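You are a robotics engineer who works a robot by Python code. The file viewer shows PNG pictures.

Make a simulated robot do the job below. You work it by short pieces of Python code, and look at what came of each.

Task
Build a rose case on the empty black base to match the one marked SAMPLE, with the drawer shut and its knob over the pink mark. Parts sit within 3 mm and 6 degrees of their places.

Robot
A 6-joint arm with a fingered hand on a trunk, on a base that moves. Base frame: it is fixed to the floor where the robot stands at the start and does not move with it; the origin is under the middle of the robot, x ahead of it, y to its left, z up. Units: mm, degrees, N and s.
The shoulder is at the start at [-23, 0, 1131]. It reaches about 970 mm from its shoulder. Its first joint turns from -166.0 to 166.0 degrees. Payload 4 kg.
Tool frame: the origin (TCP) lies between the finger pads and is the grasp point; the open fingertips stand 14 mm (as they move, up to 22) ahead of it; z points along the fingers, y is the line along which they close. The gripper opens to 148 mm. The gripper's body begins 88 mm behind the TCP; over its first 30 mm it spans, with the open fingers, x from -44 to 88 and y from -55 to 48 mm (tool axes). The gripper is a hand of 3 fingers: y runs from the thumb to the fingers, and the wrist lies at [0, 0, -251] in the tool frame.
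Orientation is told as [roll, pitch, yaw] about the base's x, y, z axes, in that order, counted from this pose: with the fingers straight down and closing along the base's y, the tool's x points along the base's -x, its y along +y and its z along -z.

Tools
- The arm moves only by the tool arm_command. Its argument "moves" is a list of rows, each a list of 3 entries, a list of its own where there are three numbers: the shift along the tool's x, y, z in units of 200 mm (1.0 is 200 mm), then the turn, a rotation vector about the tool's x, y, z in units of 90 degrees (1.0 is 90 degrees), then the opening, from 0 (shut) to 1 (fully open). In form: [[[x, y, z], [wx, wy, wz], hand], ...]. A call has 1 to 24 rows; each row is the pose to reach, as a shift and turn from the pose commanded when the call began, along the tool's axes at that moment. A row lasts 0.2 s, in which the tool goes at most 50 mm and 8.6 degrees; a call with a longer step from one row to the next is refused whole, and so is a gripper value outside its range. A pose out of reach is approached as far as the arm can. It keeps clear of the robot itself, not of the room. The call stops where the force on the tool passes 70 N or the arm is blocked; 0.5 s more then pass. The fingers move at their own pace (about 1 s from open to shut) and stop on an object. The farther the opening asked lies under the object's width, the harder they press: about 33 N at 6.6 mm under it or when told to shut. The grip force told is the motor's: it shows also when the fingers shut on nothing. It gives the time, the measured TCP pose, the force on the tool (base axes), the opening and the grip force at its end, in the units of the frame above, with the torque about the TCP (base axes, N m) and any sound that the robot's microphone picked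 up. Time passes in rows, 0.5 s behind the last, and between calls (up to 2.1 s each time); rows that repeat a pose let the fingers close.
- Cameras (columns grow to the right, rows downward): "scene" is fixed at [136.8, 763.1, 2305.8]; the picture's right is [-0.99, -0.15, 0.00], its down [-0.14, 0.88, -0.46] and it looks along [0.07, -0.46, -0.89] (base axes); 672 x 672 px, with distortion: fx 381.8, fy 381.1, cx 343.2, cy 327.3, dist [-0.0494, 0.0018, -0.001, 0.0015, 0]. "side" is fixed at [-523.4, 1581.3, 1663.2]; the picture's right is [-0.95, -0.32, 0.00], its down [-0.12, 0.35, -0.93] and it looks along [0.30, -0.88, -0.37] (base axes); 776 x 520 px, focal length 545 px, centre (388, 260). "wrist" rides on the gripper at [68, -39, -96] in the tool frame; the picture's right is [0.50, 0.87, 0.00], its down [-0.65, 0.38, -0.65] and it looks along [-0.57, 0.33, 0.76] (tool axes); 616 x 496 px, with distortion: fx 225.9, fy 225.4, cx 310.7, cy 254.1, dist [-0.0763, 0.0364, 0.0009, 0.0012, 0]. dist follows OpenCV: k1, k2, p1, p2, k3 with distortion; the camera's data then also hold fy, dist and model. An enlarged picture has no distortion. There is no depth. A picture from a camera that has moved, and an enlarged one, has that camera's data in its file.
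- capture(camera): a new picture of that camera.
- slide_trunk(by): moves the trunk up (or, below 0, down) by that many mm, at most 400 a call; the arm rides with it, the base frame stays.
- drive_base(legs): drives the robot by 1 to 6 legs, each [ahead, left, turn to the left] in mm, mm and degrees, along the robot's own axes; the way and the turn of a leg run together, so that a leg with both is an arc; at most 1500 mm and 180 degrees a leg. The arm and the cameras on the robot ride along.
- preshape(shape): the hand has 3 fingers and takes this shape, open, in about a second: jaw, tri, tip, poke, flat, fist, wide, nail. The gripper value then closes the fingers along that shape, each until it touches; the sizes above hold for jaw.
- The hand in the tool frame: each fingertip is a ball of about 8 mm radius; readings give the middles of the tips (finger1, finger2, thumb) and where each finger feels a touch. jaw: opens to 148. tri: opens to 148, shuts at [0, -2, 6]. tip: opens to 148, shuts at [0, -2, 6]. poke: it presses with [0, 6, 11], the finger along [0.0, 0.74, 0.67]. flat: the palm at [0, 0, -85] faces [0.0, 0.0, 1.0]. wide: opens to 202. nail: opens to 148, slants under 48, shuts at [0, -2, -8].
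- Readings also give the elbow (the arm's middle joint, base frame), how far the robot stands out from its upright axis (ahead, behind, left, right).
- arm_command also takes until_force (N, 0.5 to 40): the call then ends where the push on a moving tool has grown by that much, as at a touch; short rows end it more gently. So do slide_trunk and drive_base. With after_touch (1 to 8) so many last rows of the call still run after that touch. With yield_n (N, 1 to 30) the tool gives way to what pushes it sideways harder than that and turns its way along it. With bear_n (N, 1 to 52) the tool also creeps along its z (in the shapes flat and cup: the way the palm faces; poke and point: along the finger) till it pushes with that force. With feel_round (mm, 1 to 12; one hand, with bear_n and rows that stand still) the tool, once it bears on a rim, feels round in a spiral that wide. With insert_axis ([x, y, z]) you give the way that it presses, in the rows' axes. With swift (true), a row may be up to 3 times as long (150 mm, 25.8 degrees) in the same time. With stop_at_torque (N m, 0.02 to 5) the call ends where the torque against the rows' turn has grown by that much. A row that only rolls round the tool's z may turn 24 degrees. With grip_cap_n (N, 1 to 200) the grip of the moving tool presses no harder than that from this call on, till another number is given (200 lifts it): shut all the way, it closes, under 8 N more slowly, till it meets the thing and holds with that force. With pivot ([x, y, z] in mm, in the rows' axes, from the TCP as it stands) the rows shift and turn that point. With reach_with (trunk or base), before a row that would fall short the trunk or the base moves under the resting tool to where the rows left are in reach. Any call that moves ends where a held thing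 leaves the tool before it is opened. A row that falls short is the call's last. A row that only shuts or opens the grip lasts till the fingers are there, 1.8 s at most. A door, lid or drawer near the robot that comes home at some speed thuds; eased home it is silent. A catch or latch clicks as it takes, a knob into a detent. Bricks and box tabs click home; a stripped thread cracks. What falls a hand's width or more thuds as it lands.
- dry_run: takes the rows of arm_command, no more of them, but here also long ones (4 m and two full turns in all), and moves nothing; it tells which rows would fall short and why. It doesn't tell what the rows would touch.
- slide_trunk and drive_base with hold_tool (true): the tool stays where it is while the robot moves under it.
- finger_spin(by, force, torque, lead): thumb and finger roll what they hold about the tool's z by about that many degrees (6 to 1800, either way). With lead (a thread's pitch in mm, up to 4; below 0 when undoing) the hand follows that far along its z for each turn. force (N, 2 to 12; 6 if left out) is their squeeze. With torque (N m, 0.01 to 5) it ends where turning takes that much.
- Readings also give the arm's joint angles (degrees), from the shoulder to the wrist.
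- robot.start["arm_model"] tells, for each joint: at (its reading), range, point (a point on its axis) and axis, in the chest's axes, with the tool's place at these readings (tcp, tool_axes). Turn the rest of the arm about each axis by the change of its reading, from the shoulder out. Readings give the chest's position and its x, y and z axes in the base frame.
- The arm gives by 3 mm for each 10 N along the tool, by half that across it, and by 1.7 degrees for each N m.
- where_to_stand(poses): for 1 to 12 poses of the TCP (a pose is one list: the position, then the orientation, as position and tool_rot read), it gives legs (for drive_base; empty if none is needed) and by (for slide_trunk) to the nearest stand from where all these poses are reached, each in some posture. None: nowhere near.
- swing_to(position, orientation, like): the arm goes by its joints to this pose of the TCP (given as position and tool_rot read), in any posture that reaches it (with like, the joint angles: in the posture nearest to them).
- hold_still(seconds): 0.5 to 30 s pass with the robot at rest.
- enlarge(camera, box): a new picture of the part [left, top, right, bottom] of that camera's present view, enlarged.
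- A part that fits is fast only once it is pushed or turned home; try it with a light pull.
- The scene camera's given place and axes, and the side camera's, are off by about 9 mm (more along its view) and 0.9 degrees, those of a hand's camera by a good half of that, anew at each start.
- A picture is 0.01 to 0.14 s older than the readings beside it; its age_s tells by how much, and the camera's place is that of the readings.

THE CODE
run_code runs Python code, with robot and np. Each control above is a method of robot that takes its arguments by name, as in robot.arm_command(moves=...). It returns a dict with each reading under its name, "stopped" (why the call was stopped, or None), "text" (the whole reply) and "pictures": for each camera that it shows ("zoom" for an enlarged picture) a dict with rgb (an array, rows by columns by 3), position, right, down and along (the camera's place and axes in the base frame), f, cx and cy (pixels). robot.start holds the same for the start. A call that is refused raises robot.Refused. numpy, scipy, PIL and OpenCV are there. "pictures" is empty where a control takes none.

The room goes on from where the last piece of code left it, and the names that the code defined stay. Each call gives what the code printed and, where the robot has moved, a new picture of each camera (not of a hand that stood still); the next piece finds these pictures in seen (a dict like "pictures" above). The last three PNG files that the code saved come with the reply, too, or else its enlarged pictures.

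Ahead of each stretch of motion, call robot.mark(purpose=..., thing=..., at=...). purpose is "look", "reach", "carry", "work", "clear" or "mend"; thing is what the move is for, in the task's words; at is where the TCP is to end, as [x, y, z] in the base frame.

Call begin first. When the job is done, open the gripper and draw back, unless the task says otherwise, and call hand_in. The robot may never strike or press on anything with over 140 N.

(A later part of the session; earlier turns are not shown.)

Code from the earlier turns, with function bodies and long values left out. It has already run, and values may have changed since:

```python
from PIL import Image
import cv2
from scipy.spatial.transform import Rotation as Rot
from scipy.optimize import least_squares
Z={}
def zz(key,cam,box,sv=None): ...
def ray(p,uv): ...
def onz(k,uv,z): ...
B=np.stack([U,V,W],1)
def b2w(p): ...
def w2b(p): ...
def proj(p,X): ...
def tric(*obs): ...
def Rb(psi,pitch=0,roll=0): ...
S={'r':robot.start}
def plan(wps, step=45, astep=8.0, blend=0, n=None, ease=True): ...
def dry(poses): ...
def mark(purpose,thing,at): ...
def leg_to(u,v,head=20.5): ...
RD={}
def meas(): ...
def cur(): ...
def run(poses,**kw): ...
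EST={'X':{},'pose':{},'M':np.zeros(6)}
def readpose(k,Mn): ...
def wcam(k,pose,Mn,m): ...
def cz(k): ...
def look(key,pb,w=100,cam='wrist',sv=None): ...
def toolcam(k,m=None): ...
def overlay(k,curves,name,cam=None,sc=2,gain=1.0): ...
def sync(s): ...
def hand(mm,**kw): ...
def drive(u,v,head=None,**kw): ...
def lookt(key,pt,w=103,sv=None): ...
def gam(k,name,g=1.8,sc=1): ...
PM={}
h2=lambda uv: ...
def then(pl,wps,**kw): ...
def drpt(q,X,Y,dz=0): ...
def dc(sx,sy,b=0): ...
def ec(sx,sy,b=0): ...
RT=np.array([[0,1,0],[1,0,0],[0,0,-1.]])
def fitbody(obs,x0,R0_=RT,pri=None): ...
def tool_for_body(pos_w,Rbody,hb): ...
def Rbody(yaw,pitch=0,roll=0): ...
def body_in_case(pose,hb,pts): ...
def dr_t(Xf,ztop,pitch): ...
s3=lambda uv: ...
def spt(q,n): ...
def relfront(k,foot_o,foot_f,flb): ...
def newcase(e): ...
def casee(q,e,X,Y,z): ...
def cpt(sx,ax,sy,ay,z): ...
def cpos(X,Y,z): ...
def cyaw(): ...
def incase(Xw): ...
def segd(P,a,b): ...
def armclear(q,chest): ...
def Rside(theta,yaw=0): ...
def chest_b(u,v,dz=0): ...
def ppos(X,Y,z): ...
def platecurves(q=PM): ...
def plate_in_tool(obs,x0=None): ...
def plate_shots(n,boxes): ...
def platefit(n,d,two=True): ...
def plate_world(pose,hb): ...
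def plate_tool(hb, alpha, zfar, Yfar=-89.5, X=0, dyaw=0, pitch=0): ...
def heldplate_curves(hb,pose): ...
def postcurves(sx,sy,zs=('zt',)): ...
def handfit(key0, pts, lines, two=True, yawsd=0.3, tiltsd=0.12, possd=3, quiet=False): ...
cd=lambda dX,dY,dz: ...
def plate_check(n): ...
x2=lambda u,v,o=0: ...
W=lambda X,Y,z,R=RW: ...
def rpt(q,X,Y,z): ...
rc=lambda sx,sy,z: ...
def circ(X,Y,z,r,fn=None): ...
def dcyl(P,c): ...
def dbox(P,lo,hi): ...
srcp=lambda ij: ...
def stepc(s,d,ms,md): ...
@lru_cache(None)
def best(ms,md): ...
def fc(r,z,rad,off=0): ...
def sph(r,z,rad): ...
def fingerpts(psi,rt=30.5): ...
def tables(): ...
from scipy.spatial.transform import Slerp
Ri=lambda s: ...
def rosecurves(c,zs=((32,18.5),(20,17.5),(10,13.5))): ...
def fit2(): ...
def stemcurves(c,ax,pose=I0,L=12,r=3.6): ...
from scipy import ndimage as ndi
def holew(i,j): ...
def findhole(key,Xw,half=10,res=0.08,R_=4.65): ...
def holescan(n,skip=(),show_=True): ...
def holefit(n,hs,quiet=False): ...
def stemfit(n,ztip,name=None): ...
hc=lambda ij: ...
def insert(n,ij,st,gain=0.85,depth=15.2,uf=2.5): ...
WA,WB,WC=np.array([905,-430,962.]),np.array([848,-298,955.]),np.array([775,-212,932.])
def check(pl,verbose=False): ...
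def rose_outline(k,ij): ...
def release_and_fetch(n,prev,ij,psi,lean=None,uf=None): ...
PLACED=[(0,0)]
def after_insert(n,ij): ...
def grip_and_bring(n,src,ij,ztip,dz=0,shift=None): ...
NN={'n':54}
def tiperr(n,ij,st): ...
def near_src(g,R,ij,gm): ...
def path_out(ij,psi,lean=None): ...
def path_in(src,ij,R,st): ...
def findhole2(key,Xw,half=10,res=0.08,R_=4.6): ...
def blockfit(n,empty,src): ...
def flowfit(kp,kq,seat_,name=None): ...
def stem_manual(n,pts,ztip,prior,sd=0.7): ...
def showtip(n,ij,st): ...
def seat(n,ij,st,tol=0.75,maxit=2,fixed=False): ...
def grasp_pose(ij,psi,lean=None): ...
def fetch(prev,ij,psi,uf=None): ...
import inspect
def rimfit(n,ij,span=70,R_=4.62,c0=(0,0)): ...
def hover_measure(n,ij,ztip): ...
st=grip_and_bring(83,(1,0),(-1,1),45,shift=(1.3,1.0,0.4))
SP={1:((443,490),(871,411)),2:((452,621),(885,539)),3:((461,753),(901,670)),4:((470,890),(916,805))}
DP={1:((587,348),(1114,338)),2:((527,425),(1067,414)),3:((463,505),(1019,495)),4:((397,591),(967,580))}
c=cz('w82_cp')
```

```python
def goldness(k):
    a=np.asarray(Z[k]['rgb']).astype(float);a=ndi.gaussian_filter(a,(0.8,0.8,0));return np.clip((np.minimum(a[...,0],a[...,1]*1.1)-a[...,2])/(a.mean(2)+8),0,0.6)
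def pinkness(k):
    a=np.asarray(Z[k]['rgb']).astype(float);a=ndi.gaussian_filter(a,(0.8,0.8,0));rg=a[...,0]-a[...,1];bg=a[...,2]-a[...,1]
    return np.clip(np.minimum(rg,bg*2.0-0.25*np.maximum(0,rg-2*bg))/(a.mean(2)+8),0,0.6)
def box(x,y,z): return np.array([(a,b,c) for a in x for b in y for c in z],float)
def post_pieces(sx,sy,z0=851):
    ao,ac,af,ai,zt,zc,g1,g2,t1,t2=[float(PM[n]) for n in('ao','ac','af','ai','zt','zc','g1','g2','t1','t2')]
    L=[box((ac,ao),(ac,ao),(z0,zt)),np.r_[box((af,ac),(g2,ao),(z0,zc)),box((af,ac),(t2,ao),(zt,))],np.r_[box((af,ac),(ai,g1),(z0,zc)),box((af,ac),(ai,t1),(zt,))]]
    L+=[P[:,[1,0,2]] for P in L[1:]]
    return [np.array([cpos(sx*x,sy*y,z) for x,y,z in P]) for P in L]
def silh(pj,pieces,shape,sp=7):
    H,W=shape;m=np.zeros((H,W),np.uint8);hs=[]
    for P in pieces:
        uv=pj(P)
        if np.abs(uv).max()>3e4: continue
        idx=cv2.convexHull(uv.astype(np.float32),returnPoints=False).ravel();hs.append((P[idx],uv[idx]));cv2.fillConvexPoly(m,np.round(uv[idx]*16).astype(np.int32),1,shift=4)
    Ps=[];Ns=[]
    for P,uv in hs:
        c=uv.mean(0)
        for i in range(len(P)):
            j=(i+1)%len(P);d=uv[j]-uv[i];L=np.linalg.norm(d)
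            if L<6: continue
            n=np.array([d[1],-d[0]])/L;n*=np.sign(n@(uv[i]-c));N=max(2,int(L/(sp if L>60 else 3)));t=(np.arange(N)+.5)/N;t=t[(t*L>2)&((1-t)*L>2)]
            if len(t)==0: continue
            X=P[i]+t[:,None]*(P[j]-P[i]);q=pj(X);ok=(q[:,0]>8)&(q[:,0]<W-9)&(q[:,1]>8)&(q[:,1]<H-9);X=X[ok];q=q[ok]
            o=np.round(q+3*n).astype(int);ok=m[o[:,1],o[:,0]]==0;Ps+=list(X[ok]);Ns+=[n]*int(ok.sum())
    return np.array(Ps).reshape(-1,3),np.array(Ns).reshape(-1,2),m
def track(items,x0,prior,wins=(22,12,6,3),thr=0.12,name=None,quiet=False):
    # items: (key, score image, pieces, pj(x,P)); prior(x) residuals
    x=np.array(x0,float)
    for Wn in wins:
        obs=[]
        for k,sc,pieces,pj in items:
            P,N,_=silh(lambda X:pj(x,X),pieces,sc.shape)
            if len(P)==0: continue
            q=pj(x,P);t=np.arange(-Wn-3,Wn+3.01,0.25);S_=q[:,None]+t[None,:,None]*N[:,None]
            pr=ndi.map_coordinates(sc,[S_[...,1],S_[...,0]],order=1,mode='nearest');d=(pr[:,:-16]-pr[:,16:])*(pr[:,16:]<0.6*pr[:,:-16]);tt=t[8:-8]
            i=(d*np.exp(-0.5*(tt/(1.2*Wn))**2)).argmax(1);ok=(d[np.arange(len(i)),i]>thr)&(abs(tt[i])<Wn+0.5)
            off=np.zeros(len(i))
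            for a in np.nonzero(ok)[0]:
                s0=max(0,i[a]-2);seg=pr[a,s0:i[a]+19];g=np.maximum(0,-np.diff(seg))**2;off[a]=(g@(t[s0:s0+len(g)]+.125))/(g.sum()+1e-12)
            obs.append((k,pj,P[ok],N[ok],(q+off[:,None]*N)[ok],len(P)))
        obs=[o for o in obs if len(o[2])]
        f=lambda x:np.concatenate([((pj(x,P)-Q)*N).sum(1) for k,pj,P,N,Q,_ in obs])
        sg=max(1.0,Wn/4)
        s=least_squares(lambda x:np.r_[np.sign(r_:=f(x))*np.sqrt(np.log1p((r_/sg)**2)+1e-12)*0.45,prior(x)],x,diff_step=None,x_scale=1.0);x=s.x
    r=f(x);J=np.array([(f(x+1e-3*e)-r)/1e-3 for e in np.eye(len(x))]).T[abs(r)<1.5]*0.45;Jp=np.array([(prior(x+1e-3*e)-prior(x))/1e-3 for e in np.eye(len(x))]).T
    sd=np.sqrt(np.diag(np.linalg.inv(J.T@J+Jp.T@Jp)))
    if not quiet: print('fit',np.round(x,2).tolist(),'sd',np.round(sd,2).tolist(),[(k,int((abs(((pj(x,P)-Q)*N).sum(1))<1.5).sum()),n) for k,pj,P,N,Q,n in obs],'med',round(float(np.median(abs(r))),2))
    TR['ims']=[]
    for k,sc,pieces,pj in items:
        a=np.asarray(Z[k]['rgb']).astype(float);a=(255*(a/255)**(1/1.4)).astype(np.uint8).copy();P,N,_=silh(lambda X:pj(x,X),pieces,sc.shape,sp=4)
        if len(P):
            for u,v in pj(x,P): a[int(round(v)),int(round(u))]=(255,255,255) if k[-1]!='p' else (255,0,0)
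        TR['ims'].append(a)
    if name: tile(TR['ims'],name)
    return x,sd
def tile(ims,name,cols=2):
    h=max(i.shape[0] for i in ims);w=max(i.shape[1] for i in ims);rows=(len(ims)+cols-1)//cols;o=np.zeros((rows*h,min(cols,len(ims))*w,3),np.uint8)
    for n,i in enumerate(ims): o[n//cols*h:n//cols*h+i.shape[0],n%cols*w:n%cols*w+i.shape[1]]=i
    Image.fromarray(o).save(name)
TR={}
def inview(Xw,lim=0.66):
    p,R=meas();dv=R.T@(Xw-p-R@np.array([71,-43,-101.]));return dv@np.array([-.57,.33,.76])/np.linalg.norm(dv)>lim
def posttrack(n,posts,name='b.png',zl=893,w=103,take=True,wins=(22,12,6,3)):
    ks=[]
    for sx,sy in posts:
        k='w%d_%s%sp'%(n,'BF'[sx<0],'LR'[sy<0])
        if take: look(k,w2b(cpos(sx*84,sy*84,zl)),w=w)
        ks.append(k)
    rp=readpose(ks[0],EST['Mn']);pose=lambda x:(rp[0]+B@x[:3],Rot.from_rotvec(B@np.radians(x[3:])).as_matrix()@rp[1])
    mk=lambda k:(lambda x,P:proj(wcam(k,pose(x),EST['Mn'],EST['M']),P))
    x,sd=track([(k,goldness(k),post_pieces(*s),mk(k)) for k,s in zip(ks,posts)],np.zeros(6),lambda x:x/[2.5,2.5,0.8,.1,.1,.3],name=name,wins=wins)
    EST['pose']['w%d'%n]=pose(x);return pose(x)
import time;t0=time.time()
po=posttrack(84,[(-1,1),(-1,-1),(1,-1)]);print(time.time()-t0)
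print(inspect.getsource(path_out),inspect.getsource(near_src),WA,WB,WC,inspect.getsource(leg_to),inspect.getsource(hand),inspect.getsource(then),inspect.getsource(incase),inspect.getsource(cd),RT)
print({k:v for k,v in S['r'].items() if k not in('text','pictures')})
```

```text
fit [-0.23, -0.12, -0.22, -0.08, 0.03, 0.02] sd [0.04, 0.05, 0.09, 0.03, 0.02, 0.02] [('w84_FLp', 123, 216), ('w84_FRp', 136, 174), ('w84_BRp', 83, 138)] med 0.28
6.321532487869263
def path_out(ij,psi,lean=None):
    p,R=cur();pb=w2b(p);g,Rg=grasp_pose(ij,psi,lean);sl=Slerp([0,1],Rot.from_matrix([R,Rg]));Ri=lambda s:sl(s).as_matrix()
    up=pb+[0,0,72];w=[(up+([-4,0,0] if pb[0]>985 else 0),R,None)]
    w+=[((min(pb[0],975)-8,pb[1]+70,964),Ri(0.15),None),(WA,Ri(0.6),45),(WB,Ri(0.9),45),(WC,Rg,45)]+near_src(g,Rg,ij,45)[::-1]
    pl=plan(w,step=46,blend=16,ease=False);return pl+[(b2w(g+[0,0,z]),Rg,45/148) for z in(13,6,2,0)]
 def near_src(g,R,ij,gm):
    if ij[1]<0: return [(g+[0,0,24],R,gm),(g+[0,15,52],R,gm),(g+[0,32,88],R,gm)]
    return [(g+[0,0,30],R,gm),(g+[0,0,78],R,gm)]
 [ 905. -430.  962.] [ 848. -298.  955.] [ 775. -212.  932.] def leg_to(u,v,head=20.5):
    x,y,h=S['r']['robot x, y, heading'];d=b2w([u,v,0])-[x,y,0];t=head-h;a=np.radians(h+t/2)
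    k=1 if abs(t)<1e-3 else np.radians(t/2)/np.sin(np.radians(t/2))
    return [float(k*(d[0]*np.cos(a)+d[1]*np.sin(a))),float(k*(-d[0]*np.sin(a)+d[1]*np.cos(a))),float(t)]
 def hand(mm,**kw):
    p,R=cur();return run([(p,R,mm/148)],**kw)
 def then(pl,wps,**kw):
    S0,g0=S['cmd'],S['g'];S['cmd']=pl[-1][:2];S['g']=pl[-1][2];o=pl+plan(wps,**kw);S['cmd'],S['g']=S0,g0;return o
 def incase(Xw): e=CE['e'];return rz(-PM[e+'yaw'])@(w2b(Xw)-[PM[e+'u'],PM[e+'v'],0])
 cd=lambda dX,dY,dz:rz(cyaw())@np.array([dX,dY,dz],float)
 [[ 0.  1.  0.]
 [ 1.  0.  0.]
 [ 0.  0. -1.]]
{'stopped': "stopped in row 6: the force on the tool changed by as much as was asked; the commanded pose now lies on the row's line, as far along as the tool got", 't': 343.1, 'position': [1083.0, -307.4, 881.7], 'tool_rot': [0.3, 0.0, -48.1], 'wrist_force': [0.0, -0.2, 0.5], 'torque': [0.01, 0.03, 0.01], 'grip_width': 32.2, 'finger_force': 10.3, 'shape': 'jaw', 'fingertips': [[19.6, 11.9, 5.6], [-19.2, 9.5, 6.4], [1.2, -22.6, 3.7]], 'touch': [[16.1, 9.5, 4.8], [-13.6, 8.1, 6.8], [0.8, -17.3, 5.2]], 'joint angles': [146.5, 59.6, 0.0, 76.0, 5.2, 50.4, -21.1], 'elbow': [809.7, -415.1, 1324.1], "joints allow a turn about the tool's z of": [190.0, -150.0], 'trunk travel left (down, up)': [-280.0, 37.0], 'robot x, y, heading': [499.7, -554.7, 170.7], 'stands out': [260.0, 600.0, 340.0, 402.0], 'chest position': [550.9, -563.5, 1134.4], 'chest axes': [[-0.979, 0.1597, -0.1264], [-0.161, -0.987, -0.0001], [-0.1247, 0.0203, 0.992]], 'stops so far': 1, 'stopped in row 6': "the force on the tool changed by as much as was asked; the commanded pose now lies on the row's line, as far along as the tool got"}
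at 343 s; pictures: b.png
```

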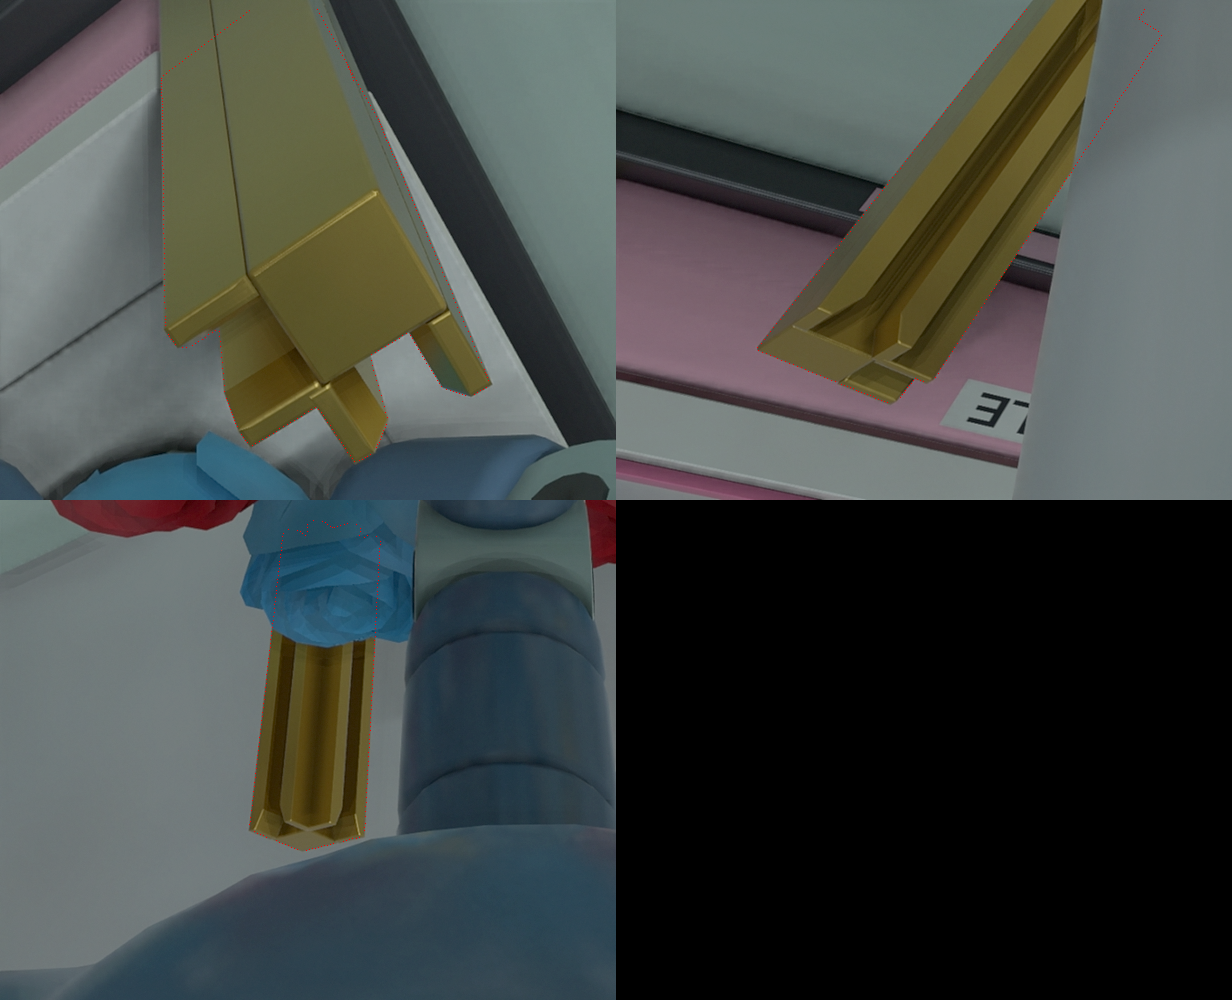

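```python
CP=dict(Ls=75.2,H=53.2,hs=3.0,ts=3.1,L=81.2)
def strips(H=None,Ls=None,hs=None,ts=None):
    H=H or CP['H'];Ls=Ls or CP['Ls'];hs=hs or CP['hs'];ts=ts or CP['ts']
    return [box((-Ls,Ls),(-ts/2,ts/2),(-hs,0)),box((-Ls,Ls),(-ts/2,ts/2),(-H,-H+hs))]
def warp(P,dH,dL,dh=0,dt=0):
    P=P.copy();low=P[:,2]<-CP['H']/2
    P[:,2]+=np.where(low,-dH+dh*(P[:,2]+CP['H'])/CP['hs'],dh*P[:,2]/CP['hs']);P[:,0]*=1+dL/CP['Ls'];P[:,1]*=1+dt/CP['ts'];return P
RACK={}
for i,v in((1,-61.5),(2,-11),(3,38.7),(4,88.4)):
    def mk(k):
        c=cz(k);return lambda x,P:proj(c,b2w([676+x[0],v+x[1],842.3+x[2]])+warp(P,x[5],x[6])@Rbody(-0.3+x[3],0,x[4]).T)
    x,sd=track([(k,pinkness(k),strips(),mk(k)) for k in('s_cp','d_cp')],np.zeros(7),lambda x:x/[2,2,2,.5,1,2,1],wins=(4,3,2),name='a.png',thr=0.08)
    RACK[i]=(np.array([676+x[0]-0.3,v+x[1]+0.6,842.3+x[2]]),-0.3+x[3],x[4]);print(RACK[i])
```

```text
fit [-0.0, -0.15, 0.26, 0.07, 0.3, -0.32, -0.0] sd [2.0, 0.31, 0.31, 0.18, 0.57, 0.41, 1.0] [('s_cp', 82, 122), ('d_cp', 101, 148)] med 0.67
(array([675.7, -61.1, 842.6]), np.float64(-0.22734238412749783), np.float64(0.2977175604371442))
fit [-0.0, -0.36, 1.2, 0.11, 0.01, 2.04, -0.0] sd [2.0, 0.29, 0.25, 0.18, 0.55, 0.38, 1.0] [('s_cp', 81, 122), ('d_cp', 132, 152)] med 0.67
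(array([675.7, -10.8, 843.5]), np.float64(-0.18711993435838253), np.float64(0.005177753762210421))
fit [-0.0, -0.03, 1.1, 0.09, 0.17, 0.39, 0.0] sd [2.0, 0.27, 0.23, 0.17, 0.54, 0.52, 1.0] [('s_cp', 84, 126), ('d_cp', 88, 156)] med 0.69
(array([675.7,  39.3, 843.4]), np.float64(-0.21257167569449759), np.float64(0.16689306679289645))
fit [0.0, 0.29, 1.2, 0.11, 0.11, 0.71, 0.0] sd [2.0, 0.26, 0.23, 0.17, 0.53, 0.52, 1.0] [('s_cp', 83, 126), ('d_cp', 86, 160)] med 0.66
(array([675.7,  89.3, 843.5]), np.float64(-0.1934749196596578), np.float64(0.10921900490979235))
at 343 s; pictures: a.png
```

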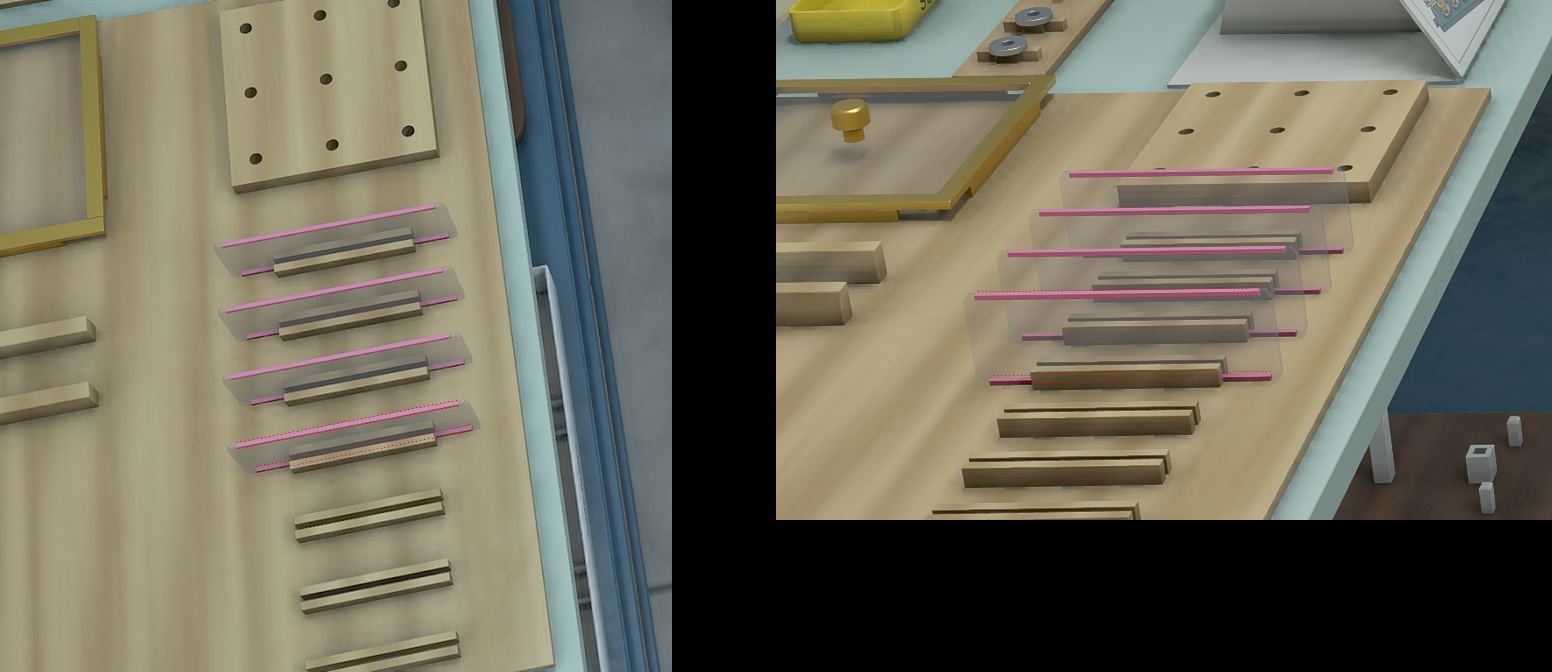

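```python
CP['H']=54.0
RK={1:np.array([675.8,-61.0,843.0]),2:np.array([675.8,-10.9,843.0]),3:np.array([675.8,39.2,843.0]),4:np.array([675.8,89.2,843.0])}
def cp_grasp(i,depth=5,psi=-0.2):
    R=Rb(psi);return RK[i]+w2b(R[:,1])*2.2-[0,0,depth],R
p,R=cur();pb=w2b(p);g,Rg=cp_grasp(1);sl=Slerp([0,1],Rot.from_matrix([R,Rg]));Ri=lambda s:sl(s).as_matrix()
S0=S['g'];S['g']=42/148
pl1=plan([(pb+[0,0,72],R,None),((pb[0]+5,pb[1]+70,966),Ri(0.12),None),((915,-430,966),Ri(0.45),34),((868,-290,958),Ri(0.7),26),((775,-190,935),Ri(0.92),22),((705,-135,915),Rg,22)],step=46,blend=16)
S['g']=S0
check(pl1);print(dry(pl1[:24]))
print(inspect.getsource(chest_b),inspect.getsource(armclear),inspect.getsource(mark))
```

```text
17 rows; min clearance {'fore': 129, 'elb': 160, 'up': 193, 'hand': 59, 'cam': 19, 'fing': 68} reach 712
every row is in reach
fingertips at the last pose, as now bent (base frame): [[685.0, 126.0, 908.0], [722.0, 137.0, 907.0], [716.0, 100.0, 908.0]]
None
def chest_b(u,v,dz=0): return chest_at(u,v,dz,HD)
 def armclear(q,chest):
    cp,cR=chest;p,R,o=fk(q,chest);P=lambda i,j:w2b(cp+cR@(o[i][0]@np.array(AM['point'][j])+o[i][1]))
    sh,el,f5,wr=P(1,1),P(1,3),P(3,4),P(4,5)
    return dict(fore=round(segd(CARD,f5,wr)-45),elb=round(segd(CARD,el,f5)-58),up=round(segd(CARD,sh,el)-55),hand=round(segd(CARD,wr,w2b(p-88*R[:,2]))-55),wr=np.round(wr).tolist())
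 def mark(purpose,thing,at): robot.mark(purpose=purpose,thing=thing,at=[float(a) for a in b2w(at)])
at 343 s; pictures: scene, wrist, side
```

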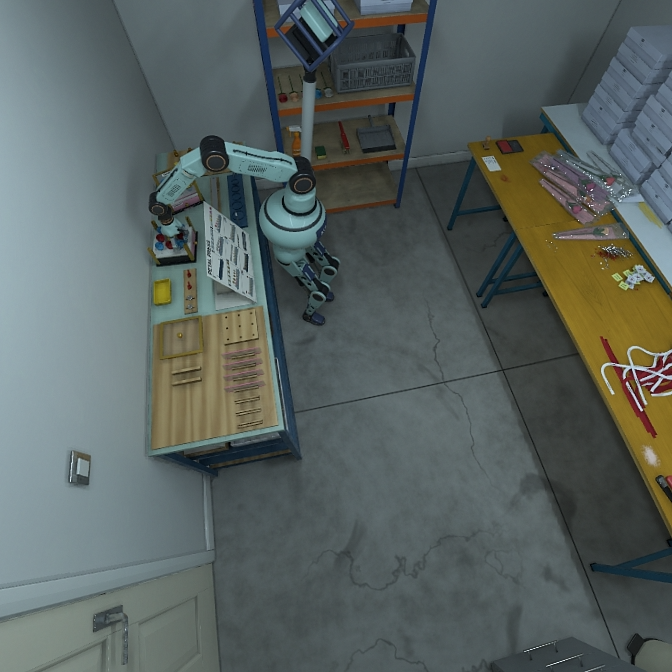

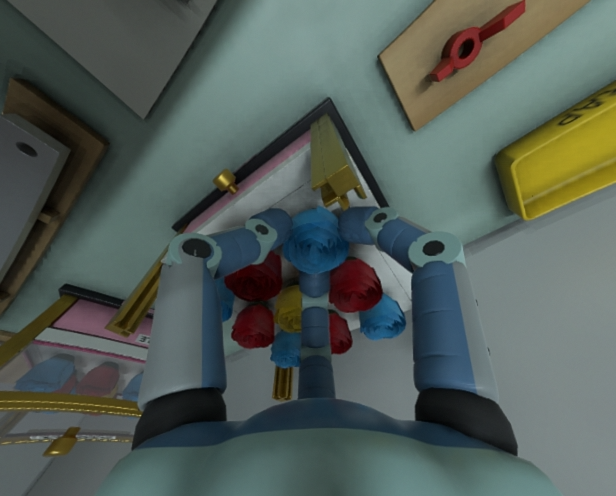

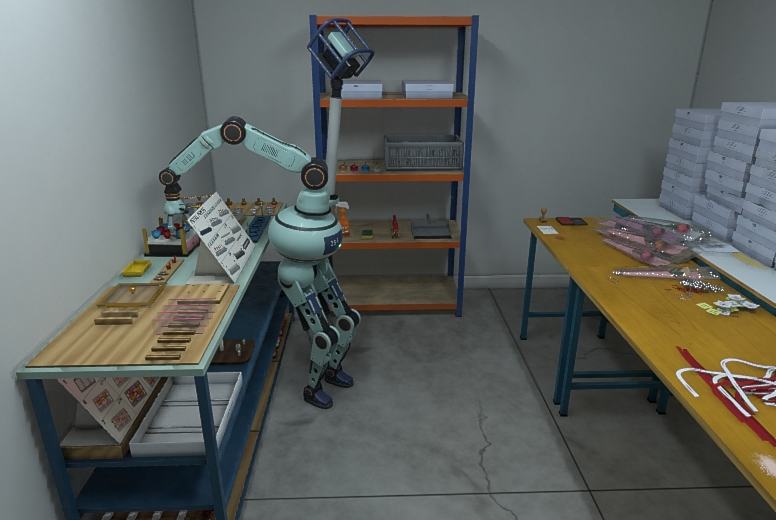

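```python
p,R=cur();pb=w2b(p);mark('clear','blue rose',pb+[0,0,80]);r=hand(42)
r=run(plan([(pb+[0,0,55],R,None),(pb+[8,12,84],R,None)],blend=10))
mark('reach','clear panel',g)
r=drive(274,-641)
p,R=cur();pb=w2b(p);sl=Slerp([0,1],Rot.from_matrix([R,Rg]));Ri=lambda s:sl(s).as_matrix()
pl=plan([((925,-430,966),Ri(0.35),34),((880,-280,958),Ri(0.65),26),((785,-175,935),Ri(0.92),22),(g+[10,-10,70],Rg,22),(g+[0,0,38],Rg,22)],step=46,blend=16,ease=False)
pl+=[(b2w(g+[0,0,z]),Rg,22/148) for z in(22,10,3,0)]
check(pl);print(dry(pl[:24]))
```

```text
t 344.2 stop None | bench [ 906.9 -667.2  881.3] rpy [0.3, -0.1, -68.6] | F [ 0.2  0.7 -0.2] T [-0.02, 0.02, 0.01] | grip 41.9 0.0 | q [146.5, 59.6, 0.0, 76.0, 5.2, 50.4, -21.1]
    {'mean force': [0.54, -0.22, 0.55], "joints allow a turn about the tool's z of": [190.0, -150.0], 'stops so far': 1}
   meas-cmd [ 0.7 -0.1 -0.9] [-0.08, -0.11, 0.05]
t 345.4 stop None | bench [ 914.5 -653.8  967.1] rpy [0.3, -0.1, -68.6] | F [ 0.6 -0.3  0.1] T [-0.02, 0.02, 0.02] | grip 41.7 0.1 | q [145.8, 54.0, 0.0, 71.3, 4.7, 60.6, -19.4]
    {"joints allow a turn about the tool's z of": [190.0, -150.0], 'stops so far': 1}
   meas-cmd [0.3 1.4 0.9] [-0.08, -0.11, 0.05]
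t 346.9 stop None | bench [ 913.9 -602.1  966.1] rpy [0.1, -0.1, -68.8] | F [-0.1 -0.8  1.4] T [-0.02, 0.01, 0.01] | grip 41.7 0.1 | q [145.8, 54.0, 0.0, 71.4, 4.7, 60.6, -19.5]
    {'stops so far': 1}
   stand (array([ 270. , -640.5]), 170.5) shoulder [ 290.7 -651.7 1131.7]
19 rows; min clearance {'fore': 143, 'elb': 178, 'up': 220, 'hand': 75, 'cam': 37, 'fing': 86} reach 708
every row is in reach
fingertips at the last pose, as now bent (base frame): [[626.0, 186.0, 833.0], [673.0, 203.0, 833.0], [665.0, 154.0, 833.0]]
None
at 347 s; pictures: scene, wrist, side
```

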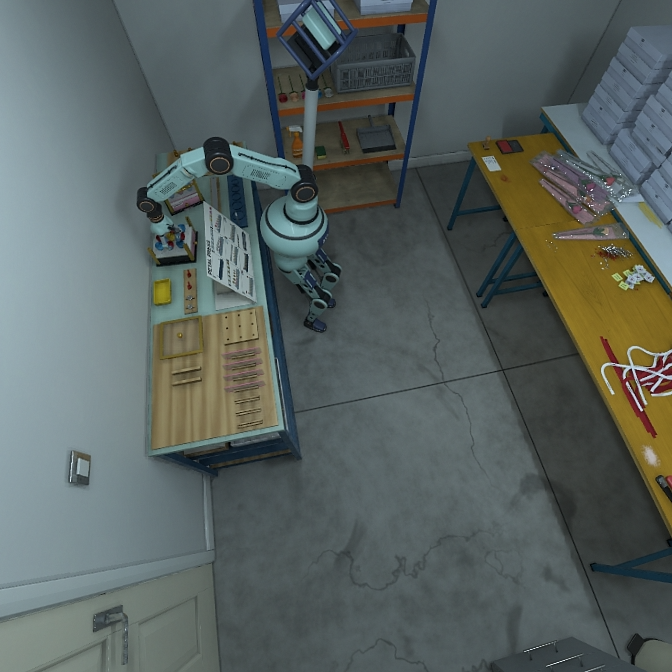

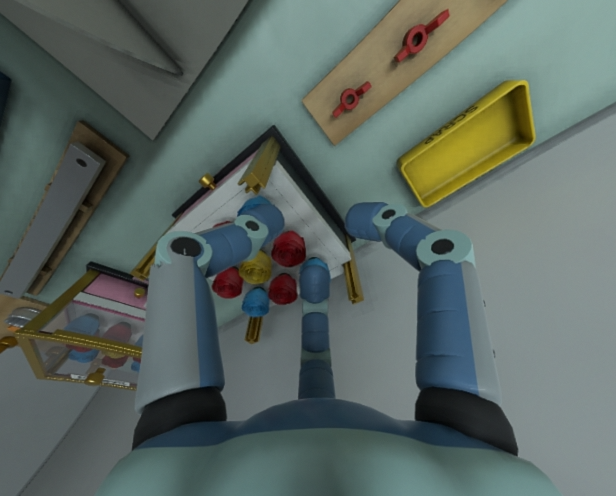

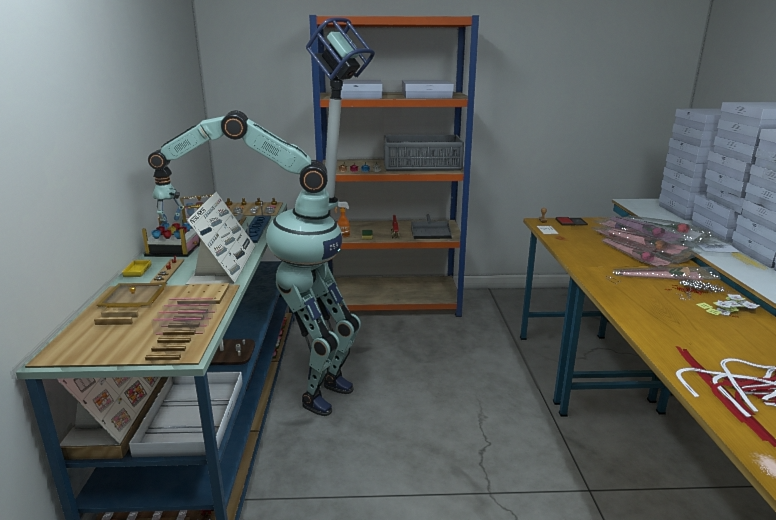

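```python
RC=np.diag([-1.,1,-1])
def cpfit(n,x0,take=True,free=False,name='a.png',wins=(30,16,8,4),spots=None,sdp=(3,3,3,3,3,2)):
    body=lambda x:(np.array(x[:3]),Rot.from_rotvec(np.radians(x[3:6])).as_matrix()@RC)
    x0=np.array(x0,float);t,Rr=body(x0);H=CP['H'];spots=spots or {'nb':(-62,0,-H+2),'nt':(-66,0,-2),'fb':(55,0,-H+2),'mb':(-15,0,-H+2)}
    ks=[]
    for s,X in spots.items():
        k='w%d_%s'%(n,s);ks.append(k)
        if take: lookt(k,t+Rr@np.array(X,float))
    def mk(k):
        c=toolcam(k)
        def pj(x,P):
            t,Rr=body(x);return proj(c,t+(warp(P,*x[6:]) if free else P)@Rr.T)
        return pj
    xx=np.r_[x0,np.zeros(4)] if free else x0;sp=np.r_[sdp,[1,0.3,0.3,0.2]][:len(xx)]
    x,sd=track([(k,pinkness(k),strips(),mk(k)) for k in ks],xx,lambda x:(x-xx)/sp,name=name,wins=wins,thr=0.1)
    HB['x']=x[:6];HB['hb']=body(x);return x
HB={}
r=run(pl)
x=cpfit(85,[0,-2.2,-5,0,0,0],free=True,spots={'nb':(-62,0,-52),'nt':(-66,0,-2),'fb':(62,0,-52),'mt':(-35,0,-2)})
```

```text
t 350.9 stop None | bench [676.2 -59.4 837.3] rpy [0.2, 0.1, -0.4] | F [-0.1 -0.1  0.5] T [0.01, -0.0, -0.01] | grip 21.2 0.1 | q [92.5, 75.7, 0.0, 37.6, 8.0, 67.0, -35.1]
    {"joints allow a turn about the tool's z of": [200.0, -130.0], 'stops so far': 1}
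   meas-cmd [ 0.4 -0.6 -0.7] [0.2, 0.1, -0.2]
fit [-0.47, 0.74, -1.28, 1.24, -0.1, -0.33, -1.69, 0.1, -1.04, -0.55] sd [0.28, 0.49, 1.05, 0.47, 0.08, 0.03, 0.77, 0.29, 0.23, 0.09] [('w85_nb', 126, 153), ('w85_nt', 153, 182), ('w85_fb', 182, 322), ('w85_mt', 120, 287)] med 0.37
at 351 s; pictures: scene, wrist, side, a.png
```

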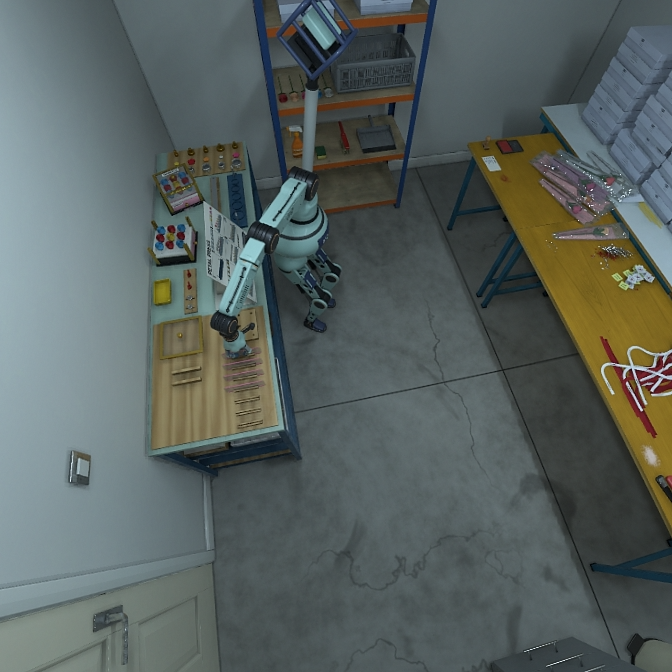

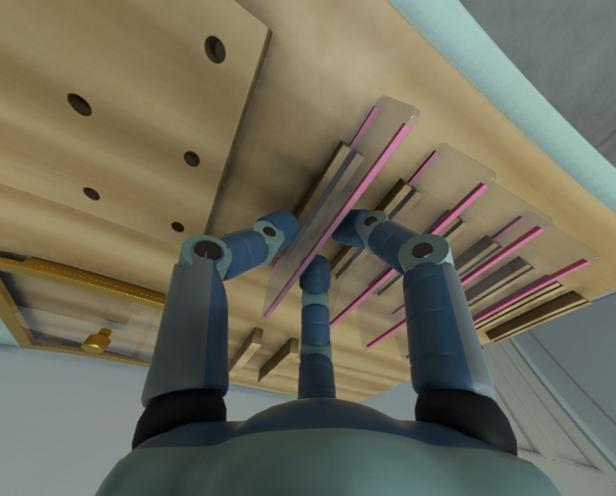

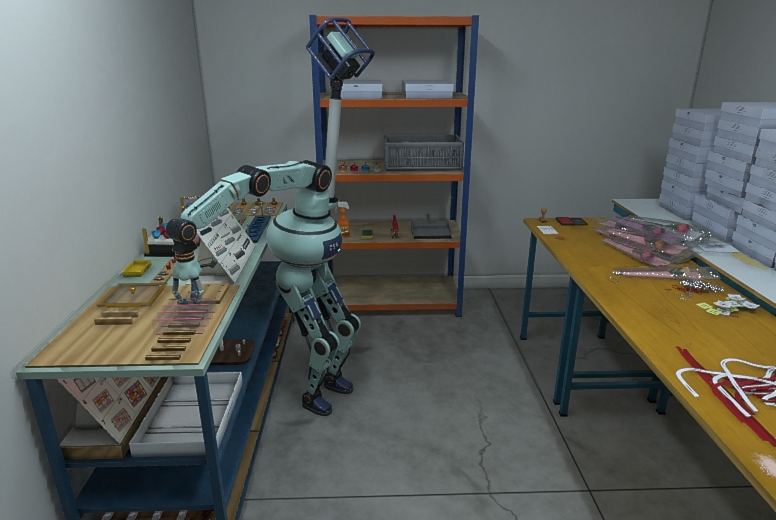

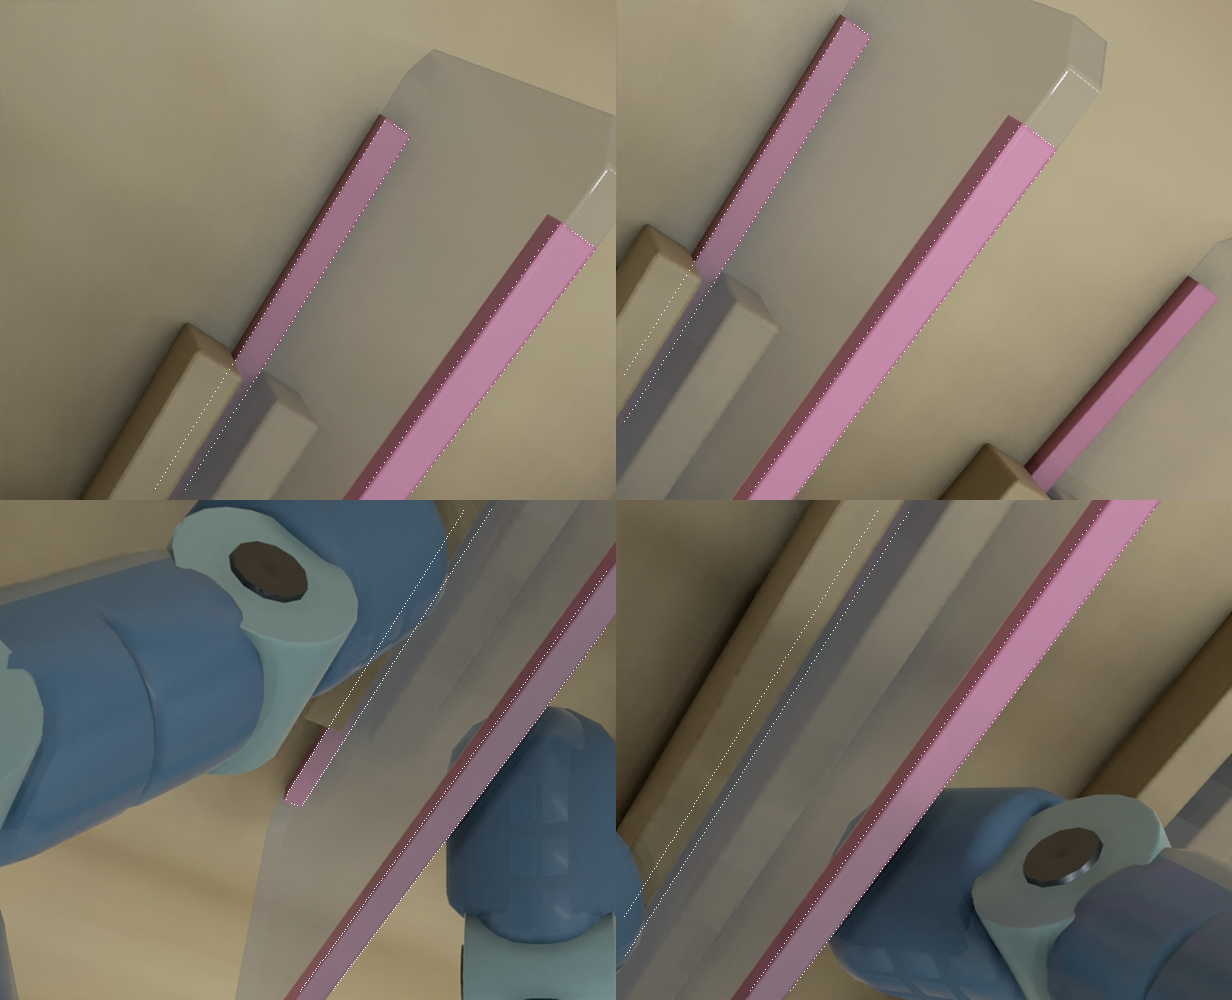

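```python
def pinkness(k):
    a=np.asarray(Z[k]['rgb']).astype(float);a=ndi.gaussian_filter(a,(0.8,0.8,0));s=((a[...,0]-a[...,1])-0.5*(a[...,1]-a[...,2]))/(a.mean(2)+8)
    red=(a[...,0]-a[...,2])/(a.mean(2)+8);return np.clip(s,0,0.6)*np.clip((1.05-red)/0.2,0,1)
lookt('w85_ft',(-66,-2,-4))
sp={'nb':(-62,0,-52),'nt':(-66,0,-2),'fb':(62,0,-52),'mt':(-35,0,-2),'ft':(66,0,-2)}
x=cpfit(85,[0,-1.5,-5,0,0,0],take=False,free=True,spots=sp)
hs=blockfit(85,[(1,1),(0,1),(-1,1),(0,0),(-1,0),(1,0)],(0,0))
```

```text
fit [-0.35, -0.63, -3.77, 0.18, 0.04, -0.36, 0.93, -0.09, 0.01, 0.03] sd [0.28, 0.18, 0.41, 0.1, 0.05, 0.02, 0.35, 0.29, 0.17, 0.07] [('w85_nb', 141, 165), ('w85_nt', 166, 189), ('w85_fb', 227, 328), ('w85_mt', 131, 284), ('w85_ft', 159, 163)] med 0.2
(1, 1) ([-1.45, 1.44], np.float64(4.57), 72)
(0, 1) ([-0.77, 1.3], np.float64(4.59), 72)
hand vs reading [0.28, -0.95, 1.12, -0.04, -0.06, -0.07] res [-0.4  0.5  0.3 -0.3] seat in tool [-0.81, -140.68, 35.45]
at 351 s; pictures: a.png
```

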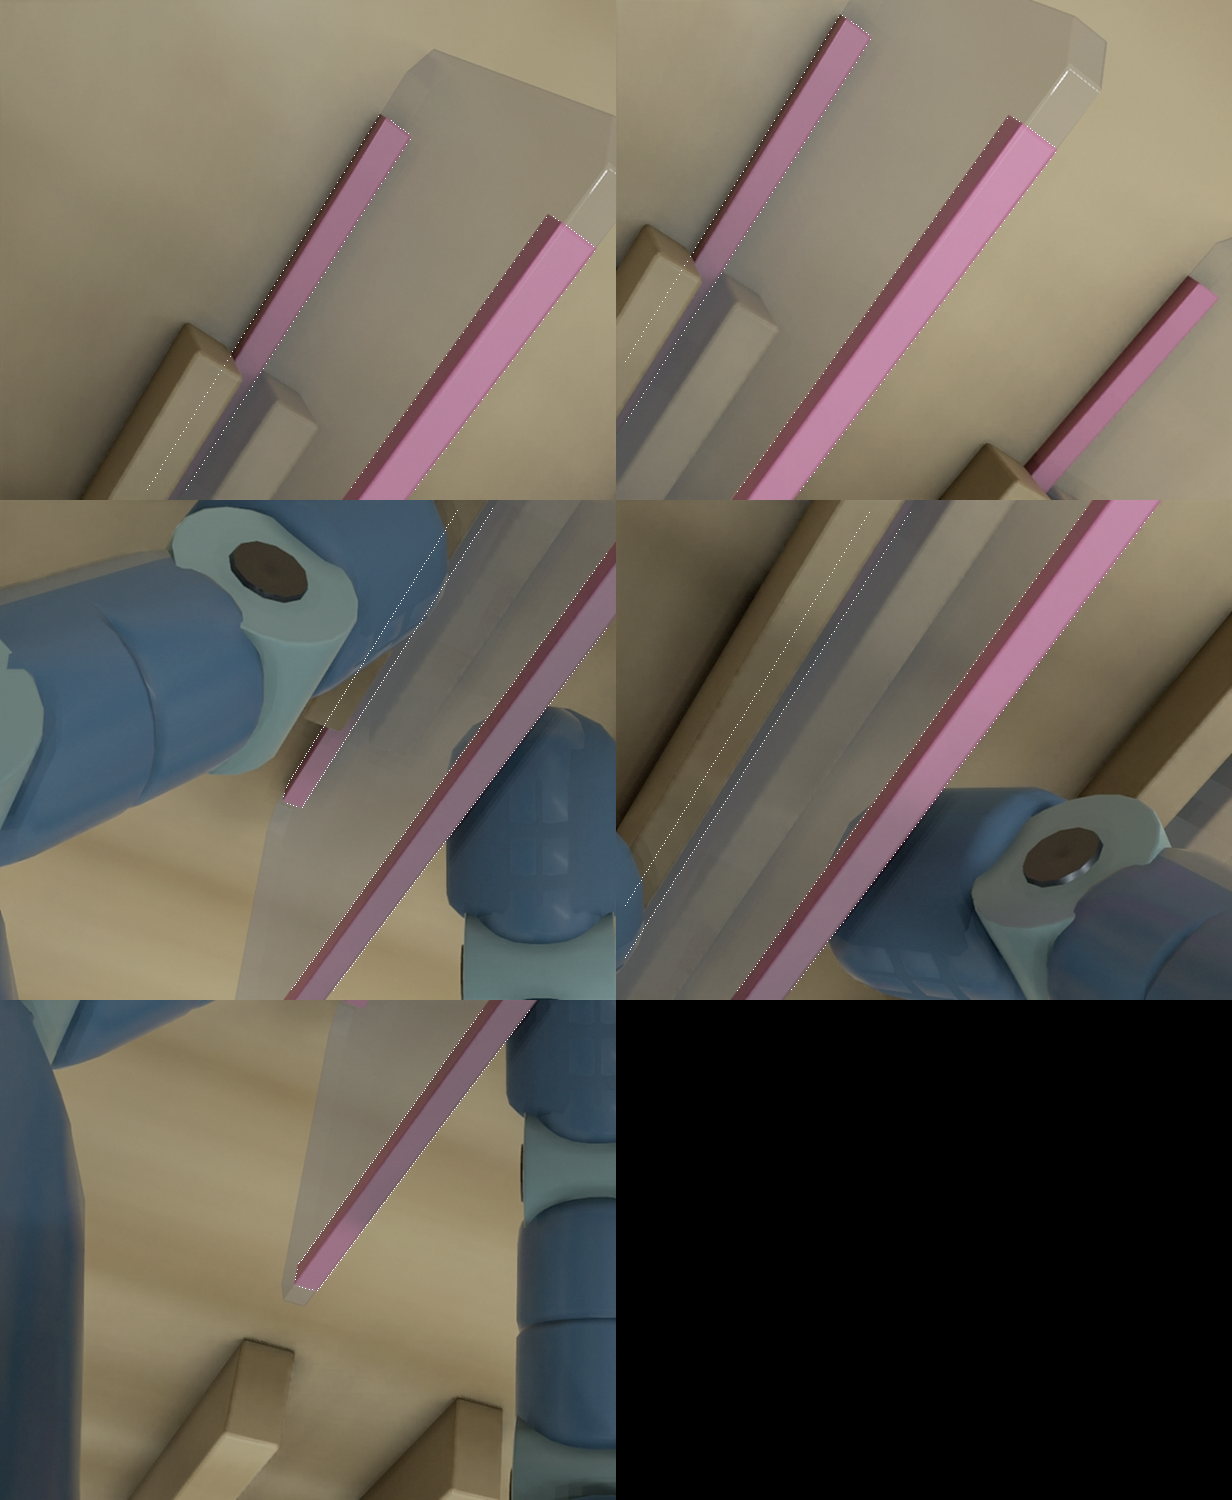

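```python
def onbody(k,uv,y,hb):
    o,d=ray(toolcam(k),uv);ob=hb[1].T@(o-hb[0]);db=hb[1].T@d;return ob+db*(y-ob[1])/db[1]
def onbodyz(k,uv,z,hb):
    o,d=ray(toolcam(k),uv);ob=hb[1].T@(o-hb[0]);db=hb[1].T@d;return ob+db*(z-ob[2])/db[2]
hb=HB['hb']
print(onbodyz('w85_nt',(453,68),0,hb),onbodyz('w85_nt',(484,91),0,hb),onbodyz('w85_nt',(457,16),-4.1,hb),onbodyz('w85_nt',(490,42),-4.1,hb))
print(onbodyz('w85_ft',(284,299),0,hb),onbodyz('w85_ft',(305,306),0,hb),onbodyz('w85_ft',(283,286),-4.1,hb))
for ij in((-1,1),(0,1),(1,1),(0,0),(1,0)):
    look('w85_q%d%d'%(ij[0]+1,ij[1]+1),srcp(ij),w=60)
for i in(2,3,4):
    look('w85_n%d'%i,RK[i]+[-68,0,-20],w=103);look('w85_f%d'%i,RK[i]+[60,0,-10],w=103)
tile([np.asarray(Z['w85_%s%d'%(s,i)]['rgb']) for i in(2,3,4) for s in'nf'],'a.png')
for ij in((-1,1),(0,1),(1,1),(0,0),(1,0)):
    h=findhole2('w85_q%d%d'%(ij[0]+1,ij[1]+1),b2w(srcp(ij)));print(ij,h)
```

```text
[-78.9  -1.3   0. ] [-78.9   1.5   0. ] [-81.4  -1.6  -4.1] [-81.5   1.5  -4.1]
[78.9 -1.5  0. ] [79.1  1.5  0. ] [82.4 -1.  -4.1]
(-1, 1) {'d': array([-0.1,  1.2]), 'r': np.float64(4.619046601664183), 'n': 72, 'uv': array([338.6, 264.3])}
(0, 1) {'d': array([-0.8,  1.3]), 'r': np.float64(4.5956698230203195), 'n': 72, 'uv': array([338.9, 256.6])}
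(1, 1) {'d': array([-1.5,  1.5]), 'r': np.float64(4.566317703426621), 'n': 72, 'uv': array([339.2, 251.9])}
(0, 0) {'d': array([-0.6,  2. ]), 'r': np.float64(4.587011265788031), 'n': 72, 'uv': array([348.7, 262.4])}
(1, 0) {'d': array([-1.4,  2.2]), 'r': np.float64(4.559704110510756), 'n': 72, 'uv': array([348.8, 251.9])}
at 351 s; pictures: a.png
```

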